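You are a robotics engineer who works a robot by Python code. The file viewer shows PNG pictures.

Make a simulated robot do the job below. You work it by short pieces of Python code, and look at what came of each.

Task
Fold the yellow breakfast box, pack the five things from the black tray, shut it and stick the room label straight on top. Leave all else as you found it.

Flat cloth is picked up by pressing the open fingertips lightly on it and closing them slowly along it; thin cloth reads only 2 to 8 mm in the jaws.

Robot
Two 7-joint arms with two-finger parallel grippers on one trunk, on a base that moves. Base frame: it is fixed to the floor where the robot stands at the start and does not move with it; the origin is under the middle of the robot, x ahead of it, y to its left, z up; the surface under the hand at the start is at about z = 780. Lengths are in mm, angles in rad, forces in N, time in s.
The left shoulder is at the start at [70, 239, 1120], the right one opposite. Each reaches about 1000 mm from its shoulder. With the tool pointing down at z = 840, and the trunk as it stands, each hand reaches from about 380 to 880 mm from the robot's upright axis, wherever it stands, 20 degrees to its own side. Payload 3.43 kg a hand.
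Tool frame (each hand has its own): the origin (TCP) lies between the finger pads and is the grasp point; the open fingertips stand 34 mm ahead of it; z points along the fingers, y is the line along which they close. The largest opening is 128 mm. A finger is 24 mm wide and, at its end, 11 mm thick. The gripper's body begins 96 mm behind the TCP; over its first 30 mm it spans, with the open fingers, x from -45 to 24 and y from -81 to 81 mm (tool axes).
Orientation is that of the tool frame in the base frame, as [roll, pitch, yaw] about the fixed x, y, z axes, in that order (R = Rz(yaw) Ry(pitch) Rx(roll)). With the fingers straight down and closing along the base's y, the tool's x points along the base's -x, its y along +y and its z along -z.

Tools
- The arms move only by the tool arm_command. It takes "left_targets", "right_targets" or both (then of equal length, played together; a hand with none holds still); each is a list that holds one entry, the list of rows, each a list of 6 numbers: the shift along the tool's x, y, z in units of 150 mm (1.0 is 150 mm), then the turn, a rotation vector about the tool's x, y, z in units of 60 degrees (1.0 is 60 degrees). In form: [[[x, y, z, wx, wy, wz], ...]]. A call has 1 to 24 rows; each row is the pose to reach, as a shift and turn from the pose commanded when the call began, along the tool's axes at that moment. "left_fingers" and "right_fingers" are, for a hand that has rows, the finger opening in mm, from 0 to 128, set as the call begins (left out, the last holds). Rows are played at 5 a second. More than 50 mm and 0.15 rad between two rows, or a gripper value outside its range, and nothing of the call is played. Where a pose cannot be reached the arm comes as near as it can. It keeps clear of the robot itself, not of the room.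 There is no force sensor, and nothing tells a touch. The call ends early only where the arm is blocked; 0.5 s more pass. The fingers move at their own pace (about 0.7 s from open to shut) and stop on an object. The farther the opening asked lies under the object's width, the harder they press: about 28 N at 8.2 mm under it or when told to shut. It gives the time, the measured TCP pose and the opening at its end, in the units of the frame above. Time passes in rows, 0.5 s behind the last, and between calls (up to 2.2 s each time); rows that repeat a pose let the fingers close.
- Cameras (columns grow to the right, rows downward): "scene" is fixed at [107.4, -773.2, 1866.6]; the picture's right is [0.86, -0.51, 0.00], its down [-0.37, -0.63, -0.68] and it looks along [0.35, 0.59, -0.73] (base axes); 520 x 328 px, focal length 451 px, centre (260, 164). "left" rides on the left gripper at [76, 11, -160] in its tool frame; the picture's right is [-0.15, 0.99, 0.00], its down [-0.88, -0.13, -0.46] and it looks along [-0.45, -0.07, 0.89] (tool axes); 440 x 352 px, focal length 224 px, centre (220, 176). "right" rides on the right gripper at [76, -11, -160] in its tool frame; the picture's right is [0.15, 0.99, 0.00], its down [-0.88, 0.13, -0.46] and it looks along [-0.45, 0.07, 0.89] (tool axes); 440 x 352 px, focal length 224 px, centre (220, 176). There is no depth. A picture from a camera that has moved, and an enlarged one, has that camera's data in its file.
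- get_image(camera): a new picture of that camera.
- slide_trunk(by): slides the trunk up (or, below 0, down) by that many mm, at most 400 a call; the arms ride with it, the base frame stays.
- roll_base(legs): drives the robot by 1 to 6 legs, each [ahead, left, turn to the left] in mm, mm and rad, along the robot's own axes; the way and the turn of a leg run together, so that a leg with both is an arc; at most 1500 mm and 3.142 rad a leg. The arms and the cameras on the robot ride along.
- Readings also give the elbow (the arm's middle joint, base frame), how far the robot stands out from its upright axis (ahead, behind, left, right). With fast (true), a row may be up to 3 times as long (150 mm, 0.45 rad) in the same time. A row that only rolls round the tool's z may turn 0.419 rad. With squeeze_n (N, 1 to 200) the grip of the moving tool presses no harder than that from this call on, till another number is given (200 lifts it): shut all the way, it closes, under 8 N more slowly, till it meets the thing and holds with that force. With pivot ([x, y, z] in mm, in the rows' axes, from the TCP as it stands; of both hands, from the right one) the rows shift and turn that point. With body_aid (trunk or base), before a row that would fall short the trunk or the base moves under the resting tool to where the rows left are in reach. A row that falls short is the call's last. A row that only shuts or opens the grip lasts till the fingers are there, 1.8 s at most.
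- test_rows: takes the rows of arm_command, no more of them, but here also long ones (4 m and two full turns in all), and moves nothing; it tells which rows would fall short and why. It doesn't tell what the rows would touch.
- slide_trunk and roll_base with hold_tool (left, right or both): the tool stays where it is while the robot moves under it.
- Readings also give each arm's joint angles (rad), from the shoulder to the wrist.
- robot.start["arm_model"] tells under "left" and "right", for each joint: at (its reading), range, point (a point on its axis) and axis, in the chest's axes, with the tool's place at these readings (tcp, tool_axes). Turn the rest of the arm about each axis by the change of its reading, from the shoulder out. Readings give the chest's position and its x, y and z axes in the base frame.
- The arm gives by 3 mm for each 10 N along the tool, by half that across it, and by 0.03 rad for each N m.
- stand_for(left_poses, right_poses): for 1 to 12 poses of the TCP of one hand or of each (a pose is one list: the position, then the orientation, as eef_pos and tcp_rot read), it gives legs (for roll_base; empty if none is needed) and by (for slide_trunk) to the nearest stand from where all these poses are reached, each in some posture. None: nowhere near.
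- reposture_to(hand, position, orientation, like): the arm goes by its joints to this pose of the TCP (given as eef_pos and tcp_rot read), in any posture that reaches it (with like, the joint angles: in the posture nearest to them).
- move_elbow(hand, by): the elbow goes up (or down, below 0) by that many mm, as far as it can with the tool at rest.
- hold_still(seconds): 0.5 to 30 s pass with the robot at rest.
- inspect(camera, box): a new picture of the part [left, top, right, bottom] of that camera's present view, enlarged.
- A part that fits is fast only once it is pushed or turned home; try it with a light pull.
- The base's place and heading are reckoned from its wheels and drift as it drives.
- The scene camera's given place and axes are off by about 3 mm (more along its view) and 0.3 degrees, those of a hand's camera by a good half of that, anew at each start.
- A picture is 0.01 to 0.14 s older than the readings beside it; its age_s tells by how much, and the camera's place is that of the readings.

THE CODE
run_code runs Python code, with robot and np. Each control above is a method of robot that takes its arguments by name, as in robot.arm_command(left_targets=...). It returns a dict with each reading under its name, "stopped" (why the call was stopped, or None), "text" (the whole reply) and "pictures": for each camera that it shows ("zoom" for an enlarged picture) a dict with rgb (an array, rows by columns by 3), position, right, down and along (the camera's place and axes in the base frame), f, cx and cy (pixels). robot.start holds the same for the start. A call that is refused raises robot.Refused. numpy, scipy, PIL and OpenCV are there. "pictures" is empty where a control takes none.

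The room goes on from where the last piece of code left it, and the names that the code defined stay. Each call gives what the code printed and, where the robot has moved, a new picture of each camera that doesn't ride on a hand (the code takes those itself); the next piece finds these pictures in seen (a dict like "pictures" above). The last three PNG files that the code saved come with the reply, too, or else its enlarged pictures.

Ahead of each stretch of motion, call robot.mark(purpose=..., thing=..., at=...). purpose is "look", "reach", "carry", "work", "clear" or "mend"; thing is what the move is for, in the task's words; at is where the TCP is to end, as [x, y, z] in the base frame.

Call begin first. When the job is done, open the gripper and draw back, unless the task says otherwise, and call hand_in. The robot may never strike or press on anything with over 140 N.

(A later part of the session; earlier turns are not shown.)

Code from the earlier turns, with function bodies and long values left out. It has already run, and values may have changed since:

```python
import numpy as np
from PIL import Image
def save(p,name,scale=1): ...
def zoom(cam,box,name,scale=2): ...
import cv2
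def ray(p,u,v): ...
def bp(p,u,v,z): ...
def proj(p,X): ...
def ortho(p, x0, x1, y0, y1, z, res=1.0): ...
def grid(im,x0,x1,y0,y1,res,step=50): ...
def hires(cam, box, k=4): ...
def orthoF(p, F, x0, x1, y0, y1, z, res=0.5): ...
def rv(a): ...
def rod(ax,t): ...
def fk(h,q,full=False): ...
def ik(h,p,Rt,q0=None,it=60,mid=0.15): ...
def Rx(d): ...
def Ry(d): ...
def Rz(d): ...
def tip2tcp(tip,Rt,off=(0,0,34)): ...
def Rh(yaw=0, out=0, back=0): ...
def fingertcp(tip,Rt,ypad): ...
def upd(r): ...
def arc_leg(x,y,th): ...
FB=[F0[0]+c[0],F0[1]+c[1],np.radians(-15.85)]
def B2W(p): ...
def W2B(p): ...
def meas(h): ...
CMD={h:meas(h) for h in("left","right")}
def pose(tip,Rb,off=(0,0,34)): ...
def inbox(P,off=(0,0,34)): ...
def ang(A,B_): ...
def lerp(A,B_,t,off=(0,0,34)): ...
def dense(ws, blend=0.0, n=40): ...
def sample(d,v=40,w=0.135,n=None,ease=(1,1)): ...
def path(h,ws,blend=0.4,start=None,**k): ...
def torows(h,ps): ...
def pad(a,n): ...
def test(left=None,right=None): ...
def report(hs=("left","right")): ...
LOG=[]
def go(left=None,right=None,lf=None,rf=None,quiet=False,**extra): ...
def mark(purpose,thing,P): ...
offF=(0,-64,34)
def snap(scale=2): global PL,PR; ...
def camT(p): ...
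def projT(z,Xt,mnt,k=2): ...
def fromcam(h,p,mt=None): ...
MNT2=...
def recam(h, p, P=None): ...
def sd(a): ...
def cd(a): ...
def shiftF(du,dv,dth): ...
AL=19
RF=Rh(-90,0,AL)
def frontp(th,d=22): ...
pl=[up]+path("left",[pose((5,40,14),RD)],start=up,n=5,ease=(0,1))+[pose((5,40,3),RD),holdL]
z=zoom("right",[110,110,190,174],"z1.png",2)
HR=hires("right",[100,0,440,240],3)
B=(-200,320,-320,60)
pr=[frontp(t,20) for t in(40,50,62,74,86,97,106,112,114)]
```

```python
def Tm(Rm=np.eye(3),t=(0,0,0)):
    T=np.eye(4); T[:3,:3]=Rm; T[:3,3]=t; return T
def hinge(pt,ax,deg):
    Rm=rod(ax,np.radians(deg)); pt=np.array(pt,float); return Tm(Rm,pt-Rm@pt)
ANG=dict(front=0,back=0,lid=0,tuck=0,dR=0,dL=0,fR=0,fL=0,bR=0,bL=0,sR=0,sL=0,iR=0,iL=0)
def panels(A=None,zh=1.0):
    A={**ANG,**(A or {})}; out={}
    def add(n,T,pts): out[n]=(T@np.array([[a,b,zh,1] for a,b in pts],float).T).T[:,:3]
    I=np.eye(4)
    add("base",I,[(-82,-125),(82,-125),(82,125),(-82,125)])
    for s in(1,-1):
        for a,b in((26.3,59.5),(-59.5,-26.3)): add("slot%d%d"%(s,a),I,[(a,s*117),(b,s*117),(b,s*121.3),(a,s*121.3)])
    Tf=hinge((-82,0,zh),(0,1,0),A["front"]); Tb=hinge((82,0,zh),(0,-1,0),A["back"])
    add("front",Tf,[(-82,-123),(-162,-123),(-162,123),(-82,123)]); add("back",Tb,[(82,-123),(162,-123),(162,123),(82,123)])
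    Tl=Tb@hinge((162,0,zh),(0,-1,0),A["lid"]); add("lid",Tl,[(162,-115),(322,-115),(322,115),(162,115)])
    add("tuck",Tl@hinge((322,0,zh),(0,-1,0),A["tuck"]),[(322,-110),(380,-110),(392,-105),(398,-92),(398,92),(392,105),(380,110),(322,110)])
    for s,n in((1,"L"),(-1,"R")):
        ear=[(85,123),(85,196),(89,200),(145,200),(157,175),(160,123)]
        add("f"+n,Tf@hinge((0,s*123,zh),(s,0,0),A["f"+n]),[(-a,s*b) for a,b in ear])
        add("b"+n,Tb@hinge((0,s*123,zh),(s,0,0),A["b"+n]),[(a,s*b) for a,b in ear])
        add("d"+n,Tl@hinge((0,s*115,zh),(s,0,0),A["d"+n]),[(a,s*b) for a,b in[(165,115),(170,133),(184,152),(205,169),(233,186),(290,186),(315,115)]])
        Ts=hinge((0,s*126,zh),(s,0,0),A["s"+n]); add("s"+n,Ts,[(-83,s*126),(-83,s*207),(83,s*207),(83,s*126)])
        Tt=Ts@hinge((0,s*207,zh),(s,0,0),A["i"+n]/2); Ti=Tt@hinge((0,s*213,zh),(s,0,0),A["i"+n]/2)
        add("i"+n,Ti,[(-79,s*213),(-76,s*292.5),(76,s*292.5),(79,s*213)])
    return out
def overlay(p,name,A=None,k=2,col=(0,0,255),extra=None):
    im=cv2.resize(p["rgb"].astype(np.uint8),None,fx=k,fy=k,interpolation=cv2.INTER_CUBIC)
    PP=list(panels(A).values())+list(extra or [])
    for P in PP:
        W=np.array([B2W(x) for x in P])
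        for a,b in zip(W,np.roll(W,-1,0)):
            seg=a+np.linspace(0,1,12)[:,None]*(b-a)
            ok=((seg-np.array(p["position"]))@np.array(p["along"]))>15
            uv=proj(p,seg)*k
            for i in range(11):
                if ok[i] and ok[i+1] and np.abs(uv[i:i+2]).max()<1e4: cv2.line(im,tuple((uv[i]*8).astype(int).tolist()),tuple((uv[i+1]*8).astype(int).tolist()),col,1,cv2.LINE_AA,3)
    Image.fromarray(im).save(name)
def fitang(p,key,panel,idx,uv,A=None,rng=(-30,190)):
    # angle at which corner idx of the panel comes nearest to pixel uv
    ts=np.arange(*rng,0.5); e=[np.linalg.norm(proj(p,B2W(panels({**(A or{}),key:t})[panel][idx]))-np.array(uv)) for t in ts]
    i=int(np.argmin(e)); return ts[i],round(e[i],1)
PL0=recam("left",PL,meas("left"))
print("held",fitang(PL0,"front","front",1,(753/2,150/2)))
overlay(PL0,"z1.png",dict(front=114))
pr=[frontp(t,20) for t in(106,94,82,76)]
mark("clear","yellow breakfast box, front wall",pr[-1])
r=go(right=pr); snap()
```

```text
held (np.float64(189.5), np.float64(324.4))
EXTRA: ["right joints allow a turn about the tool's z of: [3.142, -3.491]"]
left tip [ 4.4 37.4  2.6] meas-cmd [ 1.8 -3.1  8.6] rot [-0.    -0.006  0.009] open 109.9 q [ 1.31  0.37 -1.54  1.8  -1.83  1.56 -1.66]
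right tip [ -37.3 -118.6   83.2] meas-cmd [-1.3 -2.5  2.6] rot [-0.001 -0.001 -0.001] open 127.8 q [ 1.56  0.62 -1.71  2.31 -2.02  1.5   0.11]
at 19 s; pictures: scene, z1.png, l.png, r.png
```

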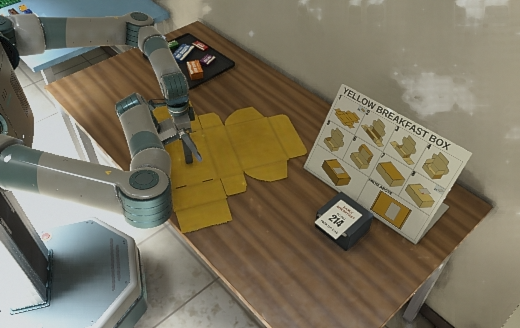

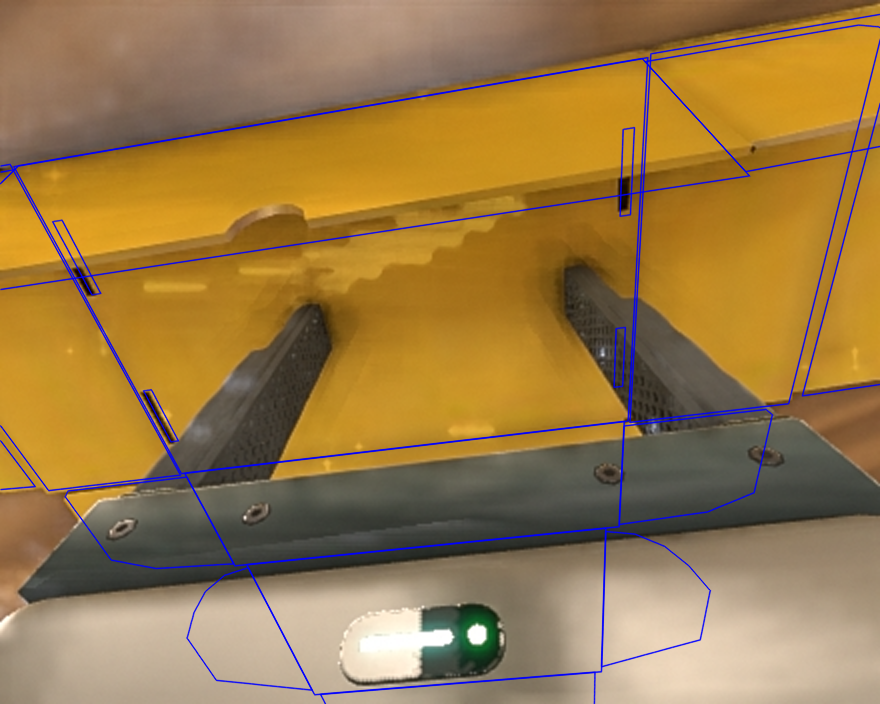

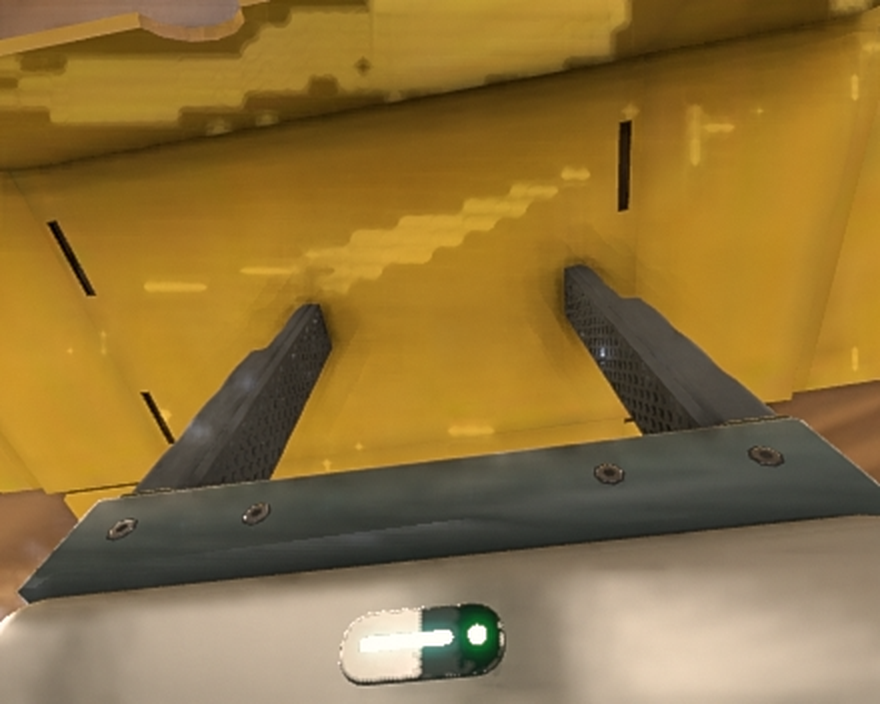

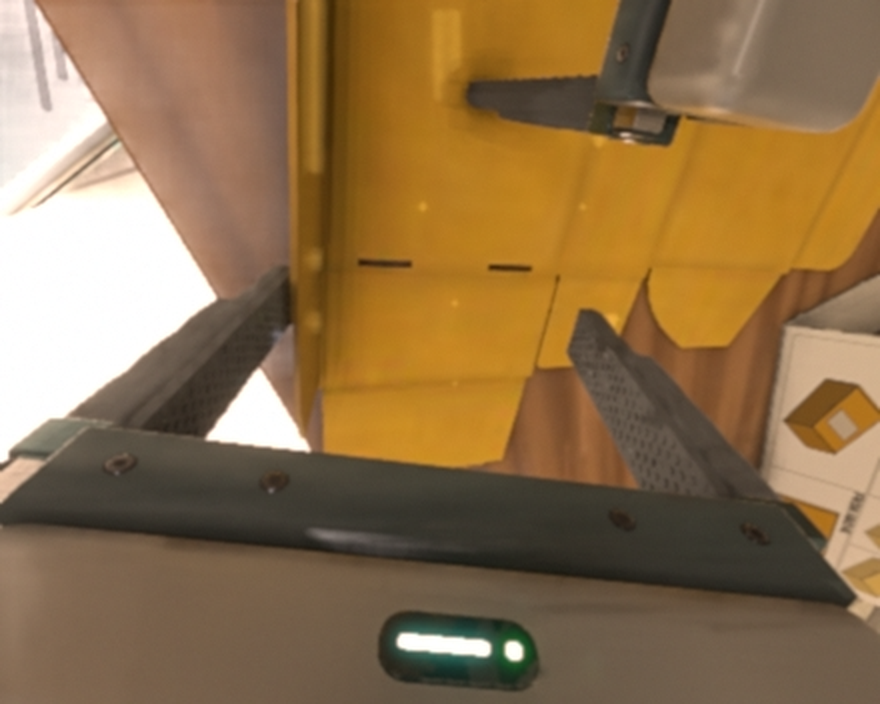

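```python
pr=[pose(t,RF,offF) for t in((-108,-116,56),(-124,-116,52),(-134,-116,48))]
mark("clear","yellow breakfast box, front wall",pr[-1])
r=go(right=pr); snap()
PR0=recam("right",PR,meas("right"))
overlay(PR0,"z1.png",dict(front=65))
```

```text
EXTRA: ["right joints allow a turn about the tool's z of: [2.967, -3.665]"]
left tip [ 4.4 37.4  2.6] meas-cmd [ 1.8 -3.1  8.6] rot [-0.    -0.006  0.009] open 109.9 q [ 1.31  0.37 -1.54  1.8  -1.83  1.56 -1.66]
right tip [ -75.3 -118.7   70.5] meas-cmd [-1.8 -2.6  1.6] rot [-0.001 -0.001 -0.003] open 127.8 q [ 1.52  0.62 -1.73  2.42 -2.07  1.55  0.21]
at 20 s; pictures: scene, l.png, r.png, z1.png
```

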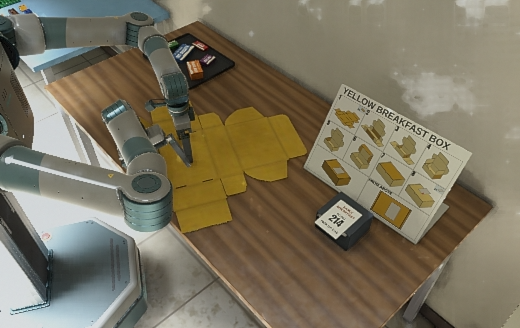

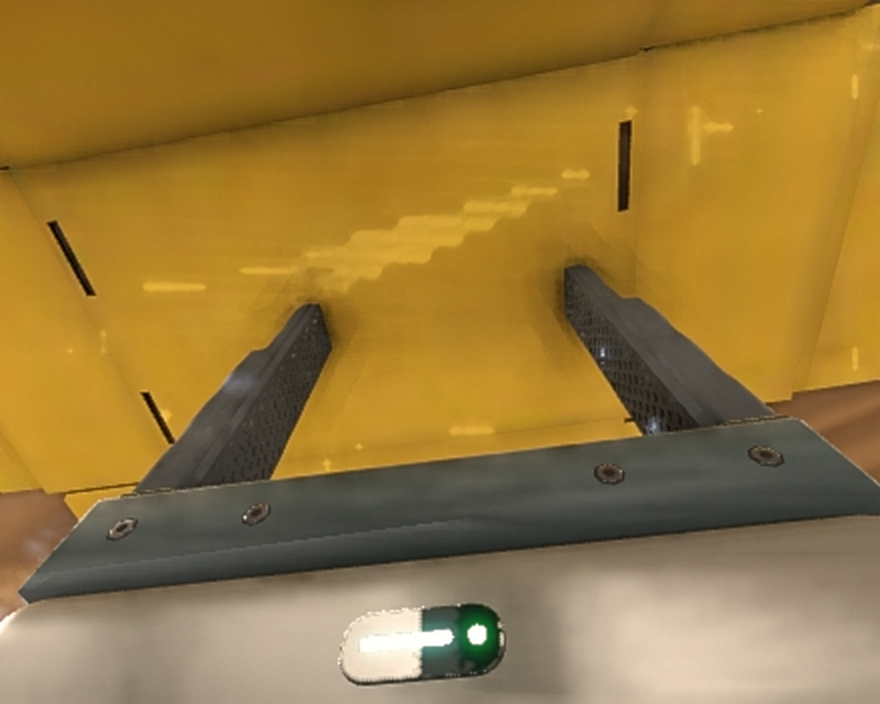

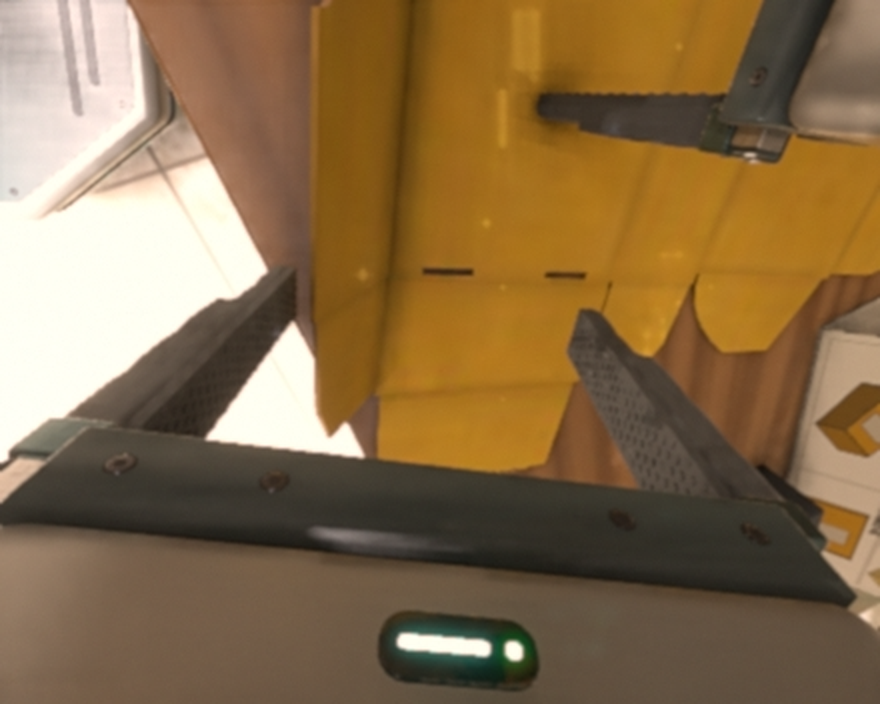

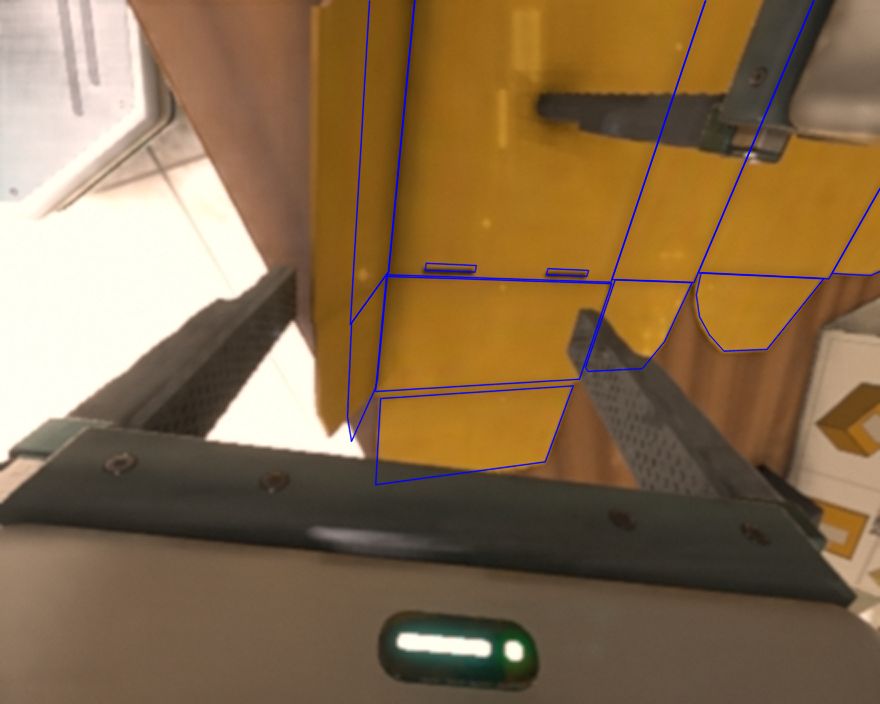

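```python
def fp2(th,r=58):
    k=np.clip((th-60)/50,0,1)
    Rr=Rh(-90,14*k,AL)
    n=np.array([-sd(th),0,-cd(th)])   # outer normal of the wall
    t=np.array([-82-r*cd(th),-116+8*k,1+r*sd(th)])+n*np.interp(th,[90,150],[-1.5,2.5])
    return pose(t,Rr,offF)
pr=[fp2(t) for t in(58,74,92,110,126,140,150,155,155,155,148,132,112,94,80,74)]
test(right=pr)
mark("work","yellow breakfast box, front wall",pr[-1])
r=go(right=pr); snap()
PR0=recam("right",PR,meas("right"))
overlay(PR0,"z1.png",dict(front=90))
```

```text
n 16 every row is in reach
EXTRA: ["right joints allow a turn about the tool's z of: [3.316, -3.491]"]
left tip [ 4.2 37.4  2.6] meas-cmd [ 1.6 -3.1  8.6] rot [-0.    -0.006  0.006] open 109.9 q [ 1.31  0.37 -1.54  1.8  -1.83  1.56 -1.66]
right tip [ -37.3 -115.7   81.1] meas-cmd [-1.4 -2.1  3. ] rot [ 0.005 -0.005 -0.002] open 127.8 q [ 1.53  0.67 -1.7   2.33 -2.05  1.43  0.08]
at 24 s; pictures: scene, l.png, r.png, z1.png
```

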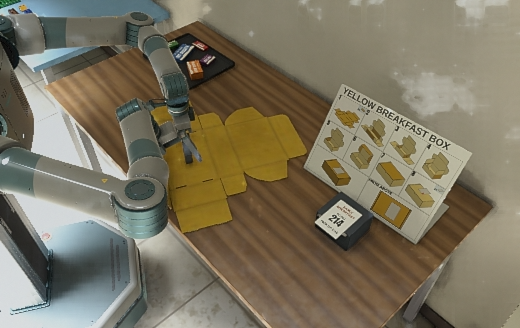

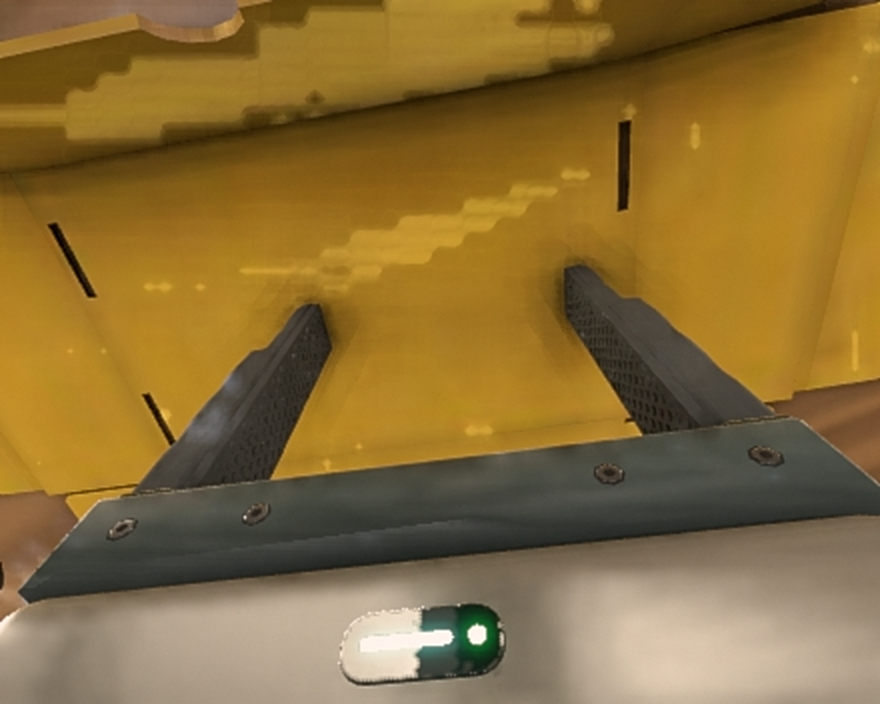

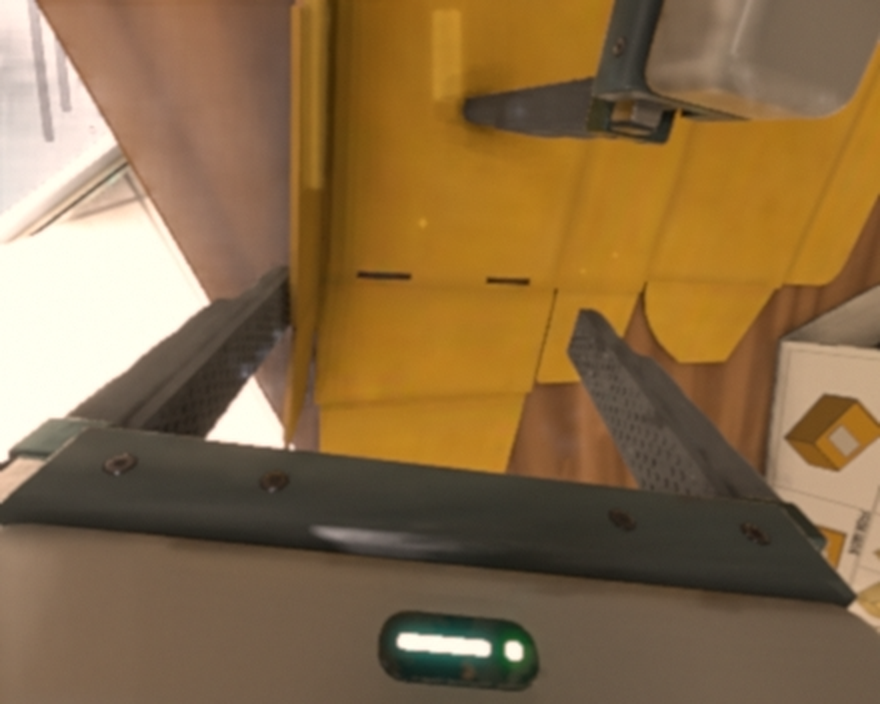

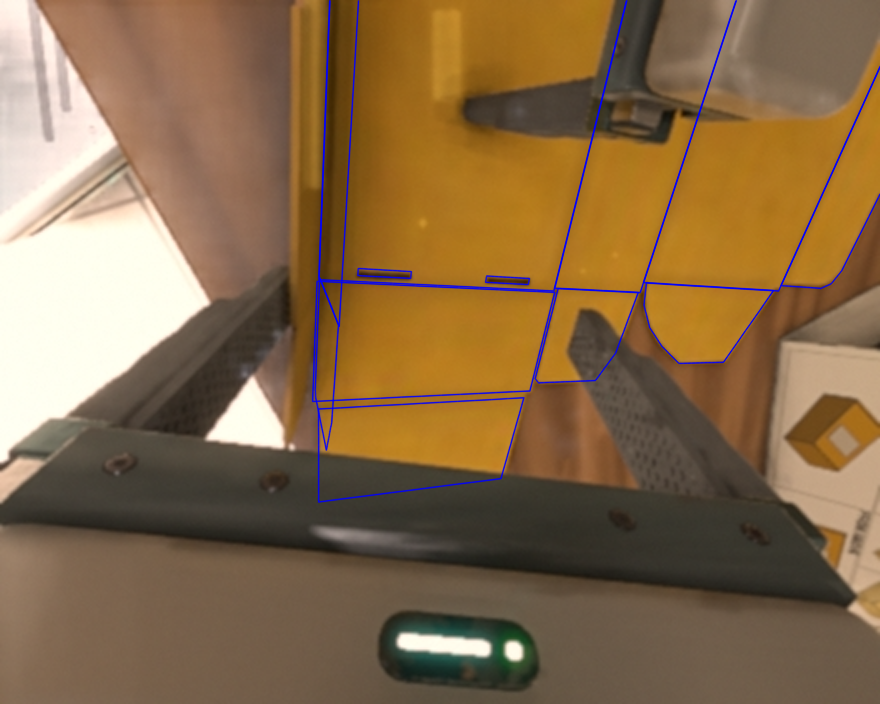

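```python
z=zoom("right",[110,120,190,184],"z1.png",2)
for zz in(34,24,14,4): print(zz,[projT(z,[x,-64,zz],MNT2["right"]).round(0).tolist() for x in(12,-12)])
for t in (70,75,80):
    P=panels(dict(front=t))["front"]; print(t,(proj(recam("right",z,meas("right")),B2W(P[1]))*2).round(0))
z2=zoom("scene",[140,120,220,220],"z2.png",2)
```

```text
34 [[428.0, 151.0], [427.0, 425.0]]
24 [[391.0, 189.0], [392.0, 473.0]]
14 [[351.0, 231.0], [354.0, 526.0]]
4 [[306.0, 278.0], [312.0, 584.0]]
70 [280. 446.]
75 [373. 457.]
80 [468. 465.]
at 24 s; pictures: z1.png, z2.png
```

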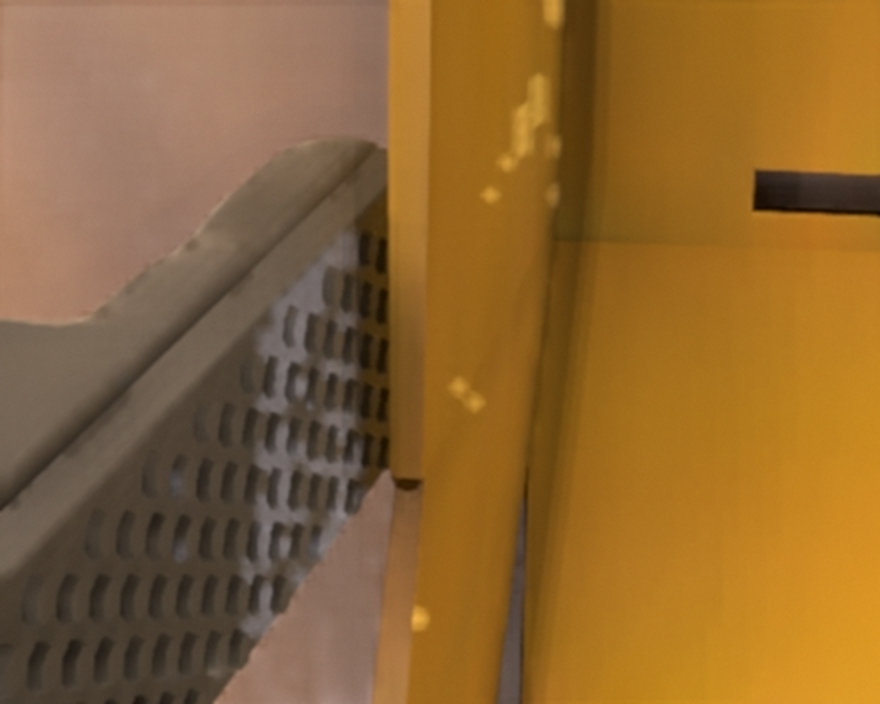

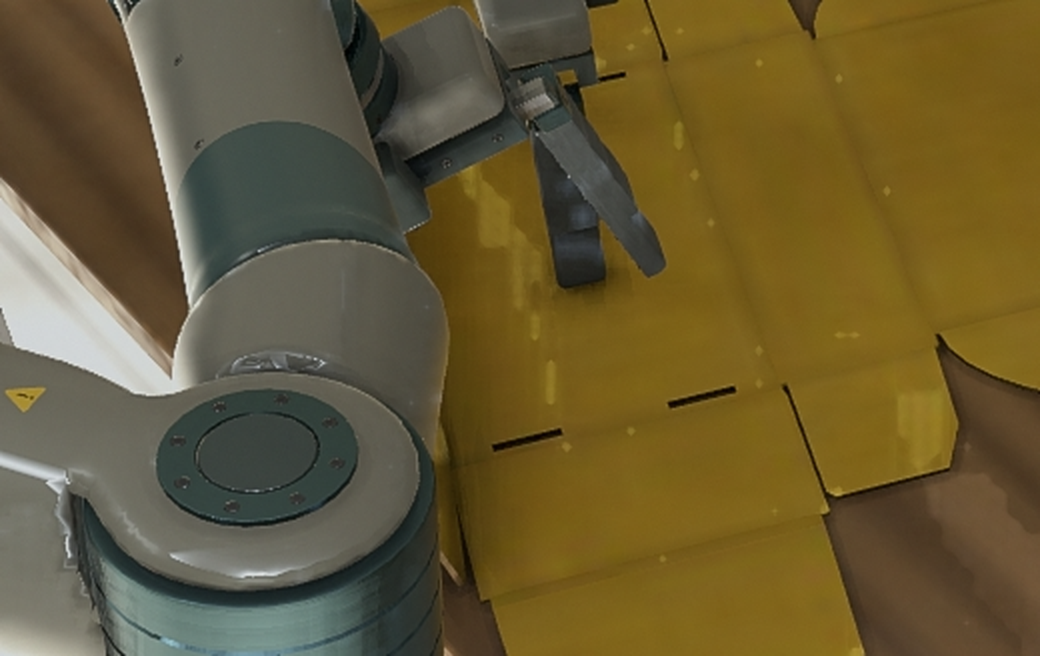

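```python
def bump(h,d): CMD[h]=(CMD[h][0]+rod((0,0,1),FB[2])@np.array(d,float),CMD[h][1])
bump("right",(-1.6,-1.7,2.5)); bump("left",(1.0,-2.5,2.0))
ANG["front"]=77
OP=70; offD=(0,OP/2,34)
def RDu(al): return Rx(al)@Rh(-180)
c0=CMD["right"]
w1=(c0[0]+rod((0,0,1),FB[2])@np.array([-4,-18,48.]),c0[1])
w2=pose((110,-175,125),Rh(-140,4,6))
pr=path("right",[w1,w2,pose((250,-195,70),RDu(4),offD),pose((250,-193,7),RDu(4),offD)],v=42,blend=0.45)
RL=Rh(0,0,12); offL=(12,0,34)
cl=CMD["left"]; up=(cl[0]+[0,0,18],cl[1])
holdL=pose((-52,40,-5),RL,offL)
pl=[cl]*6+[up]+path("left",[pose((-52,40,16),RL,offL)],start=up,n=4,ease=(0,1))+[pose((-52,40,4),RL,offL),holdL]
print(len(pr),len(pl))
for P in pr[:8]: print(inbox(P,(0,-35,34))[0].round(0),inbox(P,(76,-11,-160))[0].round(0))
test(left=pl,right=pr)
```

```text
16 13
[ -72. -123.   88.] [-114.  -60.  284.]
[ -59. -132.  112.] [-91. -70. 309.]
[ -38. -136.  117.] [-54. -76. 317.]
[ -16. -138.  119.] [-18. -83. 322.]
[   7. -140.  121.] [ 19. -91. 324.]
[  30. -142.  121.] [  56. -100.  325.]
[  55. -142.  121.] [  92. -110.  325.]
[  81. -142.  119.] [ 129. -119.  322.]
n 16 every row is in reach
at 24 s; pictures: scene
```

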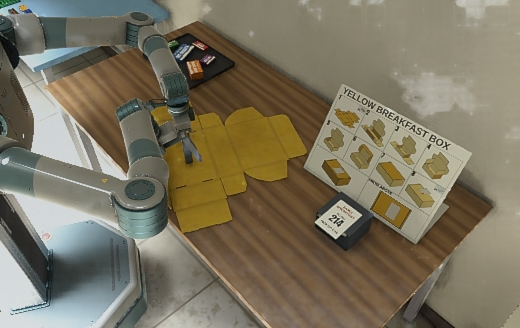

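```python
def off_b(P,d): return (P[0]+rod((0,0,1),FB[2])@np.array(d,float),P[1])
r1=off_b(c0,(-5,-5,18))
w1=off_b(c0,(-4,-18,62))
pr=[r1]+path("right",[w1,w2,pose((250,-195,70),RDu(4),offD),pose((250,-193,9),RDu(4),offD)],start=r1,v=42,blend=0.45,ease=(0,1))
for P in pr[:4]: print(inbox(P,(0,-64,34))[0].round(0))
mark("reach","yellow breakfast box, lid flap",pr[-1])
r=go(left=pl,right=pr); snap()
HR=hires("right",[0,0,440,240],3)
B=(0,400,-320,100)
Image.fromarray(grid(orthoF(recam("right",HR),FB,*B,783,0.4),*B,0.4,20)).save("z2.png")
```

```text
[-103. -120.   78.]
[ -96. -130.  112.]
[ -73. -130.  119.]
[ -50. -129.  122.]
EXTRA: ["left joints allow a turn about the tool's z of: [2.094, -4.712]", "right joints allow a turn about the tool's z of: [2.618, -3.316]"]
left tip [-41.   40.5   4.6] meas-cmd [-1.   0.4  7. ] rot [ 0.001 -0.008  0.005] open 109.6 q [ 1.3   0.39 -1.62  2.1  -2.08  1.62 -1.37]
right tip [ 249.9 -157.8   10.4] meas-cmd [-0.3  0.4 -1.1] rot [-0.001 -0.005 -0.001] open 127.8 q [ 1.43  0.19 -1.57  0.67 -1.58  1.4   0.42]
at 28 s; pictures: scene, l.png, r.png, z2.png
```

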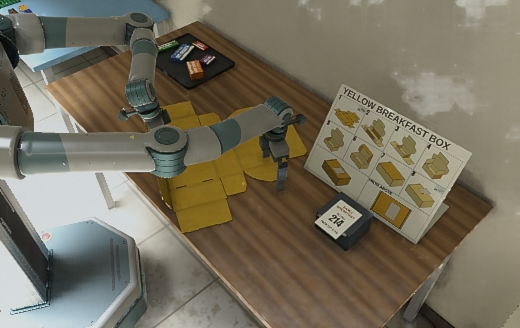

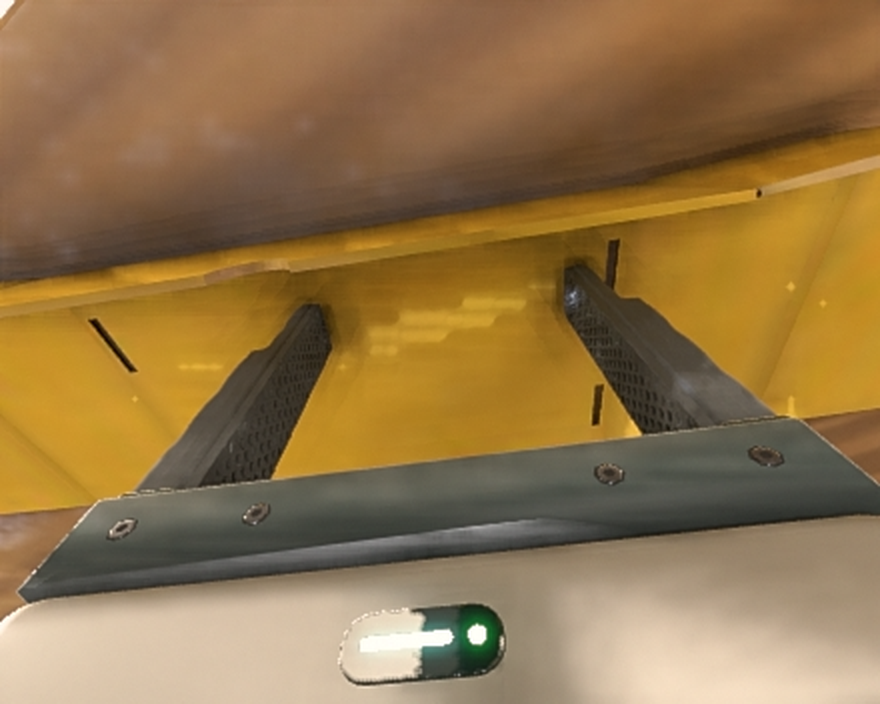

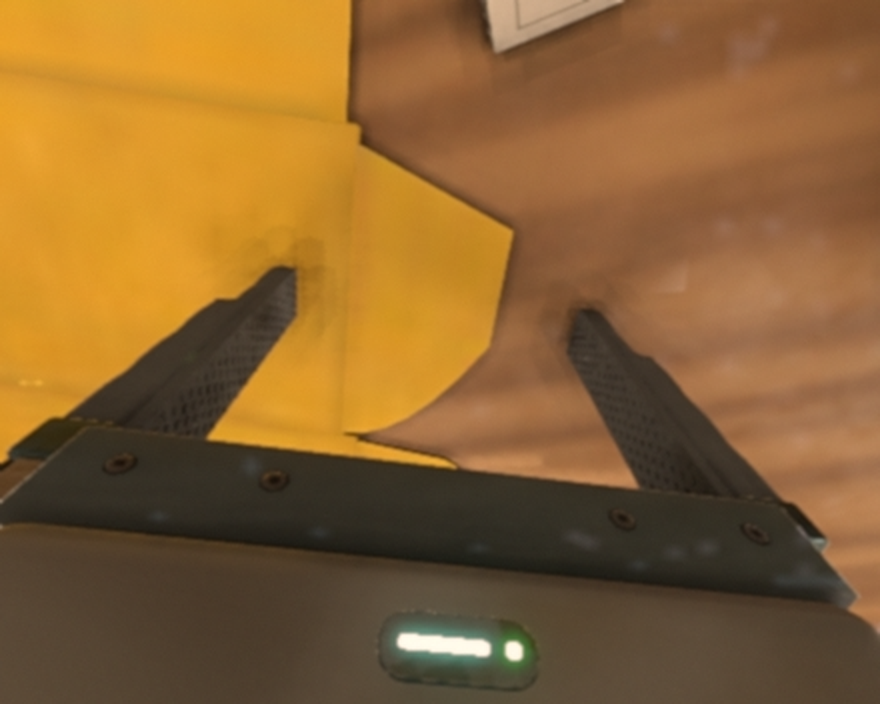

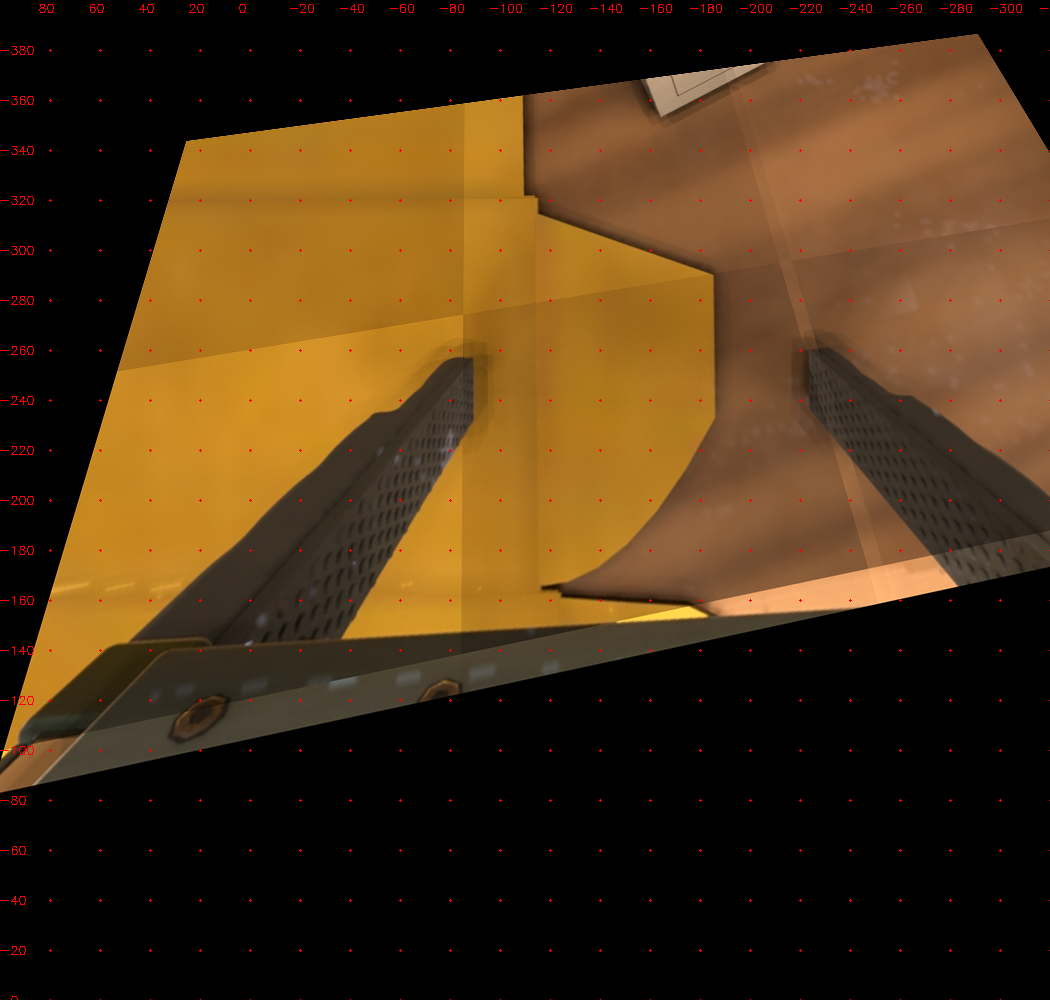

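```python
def lidT(th,lam): return hinge((82,0,1.5),(0,-1,0),th)@hinge((162,0,1.5),(0,-1,0),lam-th)
def pinchD(th,lam,e=30,rt=20,u=250,dy=0):
    T=lidT(th,lam)@hinge((0,-115,1.5),(-1,0,0),e)
    tip=(T@np.array([u,-115-rt,1.5+dy,1]))[:3]
    return pose(tip,T[:3,:3]@RDu(90))
lift=[((250,-191,3),4),((250,-189,-2.5),4),((250,-185.5,-2.5),4),((250,-183,-2.5),4),((250,-182.5,1),7),((250,-182,4.5),14),((250,-181.5,8),22),((250,-181,11),30),((250,-180,14),38),((250,-178.5,17),46),((250,-176,19),52)]
pr=[pose(t,RDu(a),offD) for t,a in lift]
sw=[(18,18),(40,40),(62,60),(90,82),(130,94),(170,104)]
full=pr[::3]+[pinchD(a,b) for a,b in sw]+[pinchD(90,75),pinchD(75,55)]
test(right=full)
print(inbox(pinchD(18,18))[0].round(0),inbox(pinchD(18,18))[1].round(2).T,inbox(pinchD(170,104))[0].round(0))
mark("work","yellow breakfast box, lid flap",pr[-1])
r=go(right=pr,rf=OP); snap()
z=zoom("scene",[235,120,325,200],"z2.png",2)
```

```text
n 12 every row is in reach
[ 239. -132.   63.] [[ 0.95  0.    0.31]
 [ 0.27 -0.5  -0.82]
 [ 0.15  0.87 -0.48]] [ -28. -132.   98.]
EXTRA: ['right hand out of reach, approached as far as the arm can: row 11 (row 11: the arm is stretched; short by 4.0 mm and 0.105 rad)', "right joints allow a turn about the tool's z of: [3.142, -2.793]"]
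left tip [-40.8  40.6   4.6] meas-cmd [-0.8  0.5  7. ] rot [ 0.002 -0.008  0.009] open 109.6 q [ 1.3   0.39 -1.62  2.1  -2.08  1.62 -1.37]
right tip [ 251.2 -153.1   42.6] meas-cmd [ 1.2  3.4 -1.5] rot [-0.095  0.    -0.002] open 70.4 q [ 1.33  0.2  -1.15  0.17 -1.17  1.52 -0.19]
at 31 s; pictures: scene, l.png, r.png, z2.png
```

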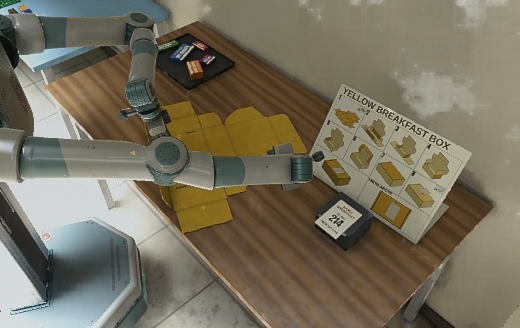

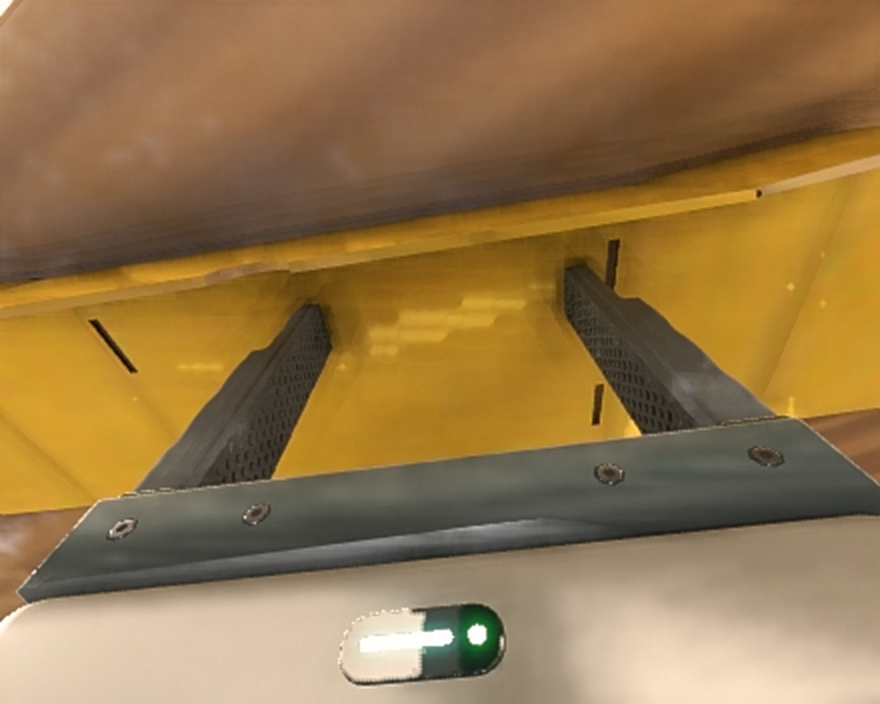

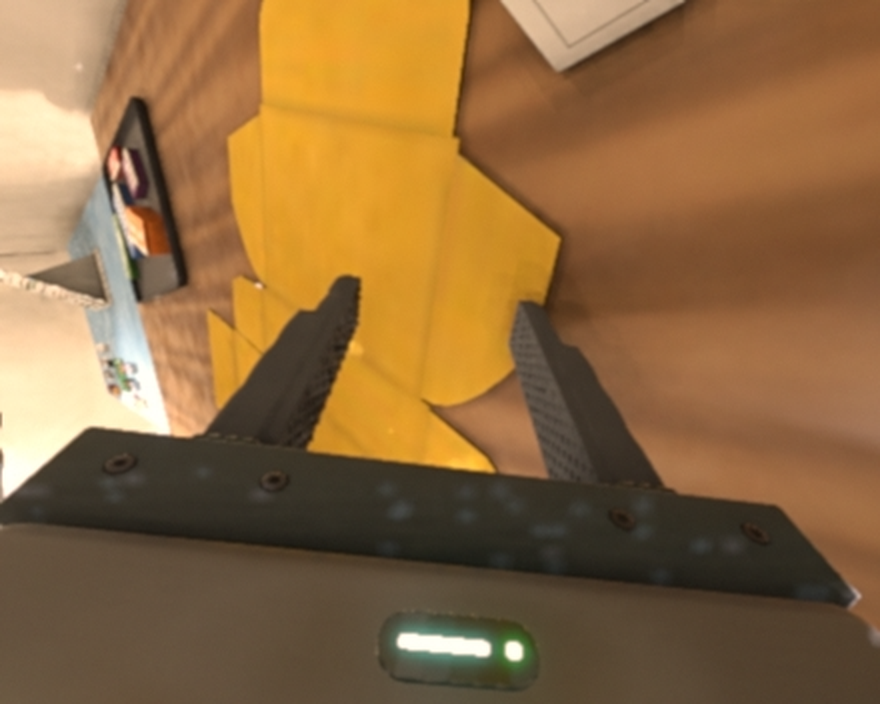

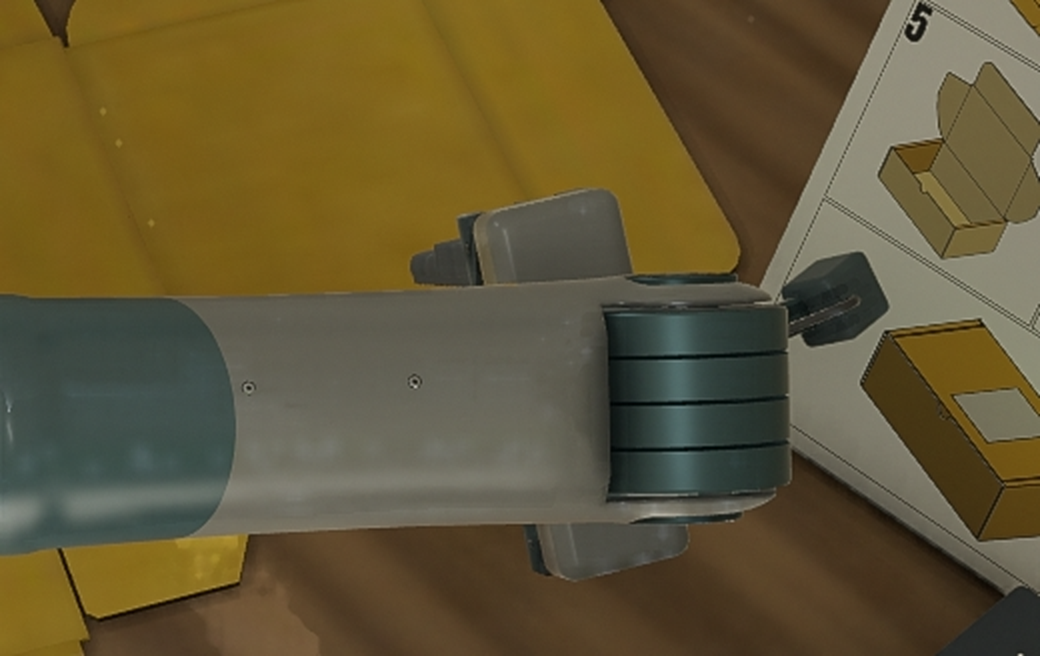

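```python
CMDold=CMD["right"]
HR=hires("right",[60,0,360,240],3)
B=(0,420,-260,220)
Image.fromarray(grid(orthoF(recam("right",HR,meas("right")),FB,*B,783,0.4),*B,0.4,20)).save("z1.png")
HS2=hires("scene",[130,95,320,240],4)
B=(-120,420,-330,330)
a=orthoF(HS2,FB,*B,783,0.6)
Image.fromarray(grid(a,*B,0.6,20)).save("z2.png")
print(LOG[-1])
```

```text
time_s: 30.6
left_eef_pos: [389.8, 286.5, 817.8]
left_tcp_rot: [3.14, 0.217, 2.924]
left_opening: 109.6
left_joint angles: [1.299, 0.387, -1.616, 2.101, -2.079, 1.616, -1.367]
left_elbow: [450.2, 618.8, 1056.6]
right_eef_pos: [632.6, 6.7, 846.0]
right_tcp_rot: [-2.329, 0.0, -0.228]
right_opening: 70.4
right_joint angles: [1.328, 0.197, -1.147, 0.171, -1.171, 1.517, -0.194]
right_elbow: [286.5, -28.2, 1082.1]
right hand out of reach, approached as far as the arm can: row 11 (row 11: the arm is stretched; short by 4.0 mm and 0.105 rad)
right joints allow a turn about the tool's z of: [3.142, -2.793]
trunk travel left (down, up): [-650.0, 290.0]
robot x, y, heading: [-98.0, 387.6, -0.281]
stands out: [916.0, 299.0, 433.0, 397.0]
chest position: [-94.8, 388.6, 1172.4]
chest axes: [[0.9611, -0.276, -0.0035], [0.276, 0.9611, 0.0002], [0.0033, -0.0011, 1.0]]
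at 31 s; pictures: z1.png, z2.png
```

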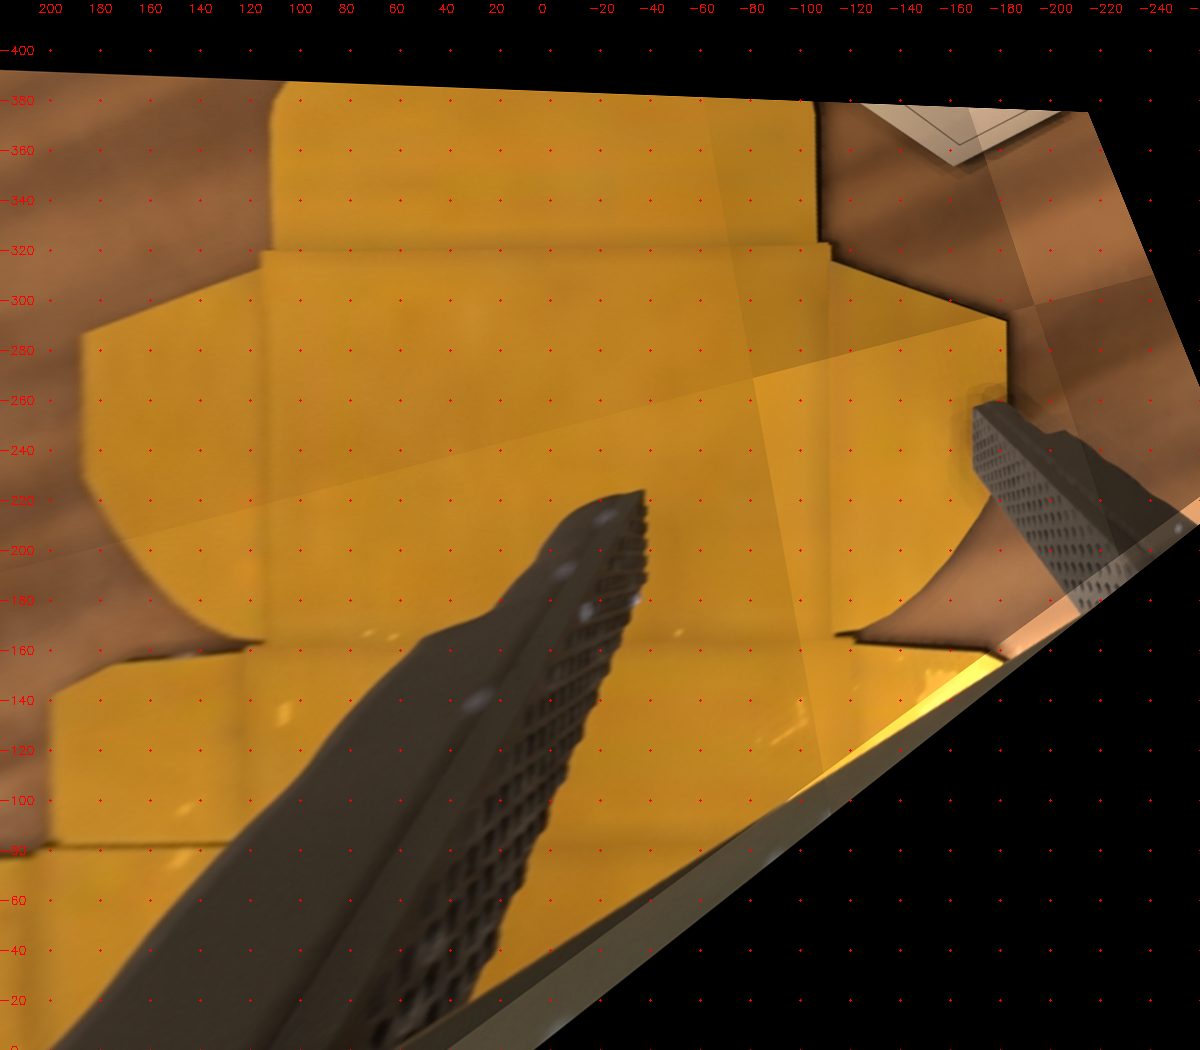

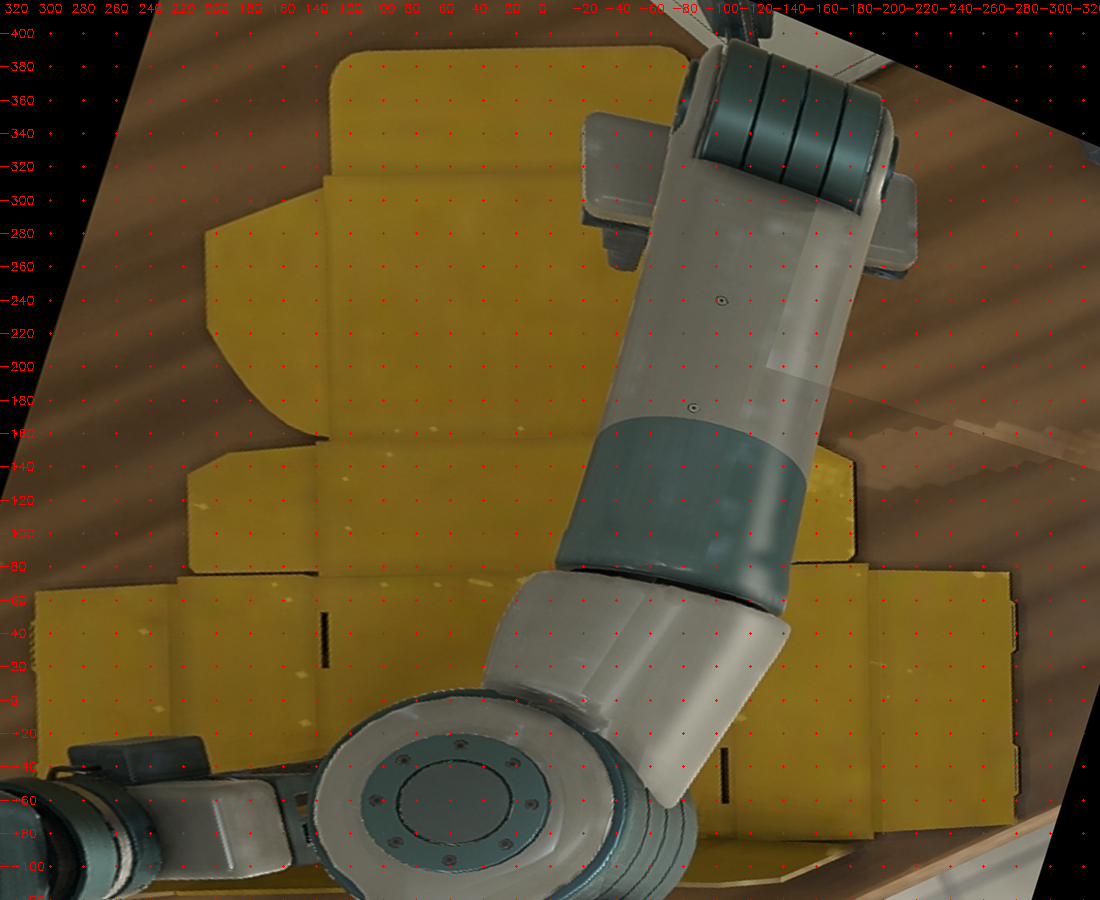

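```python
zold=z2
znew=robot.inspect(camera="scene",box=[140,120,220,220])["pictures"]["zoom"]
print(zold["f"],znew["f"],zold["cx"],znew["cx"])
B=(-100,200,-320,-80)
a=orthoF(zold,FB,*B,783,0.4); b=orthoF(znew,FB,*B,783,0.4)
Image.fromarray(np.hstack([grid(a,*B,0.4,20),grid(b,*B,0.4,20)])).save("z1.png")
```

```text
1477.9 1477.9 522.4 522.4
at 31 s; pictures: z1.png
```

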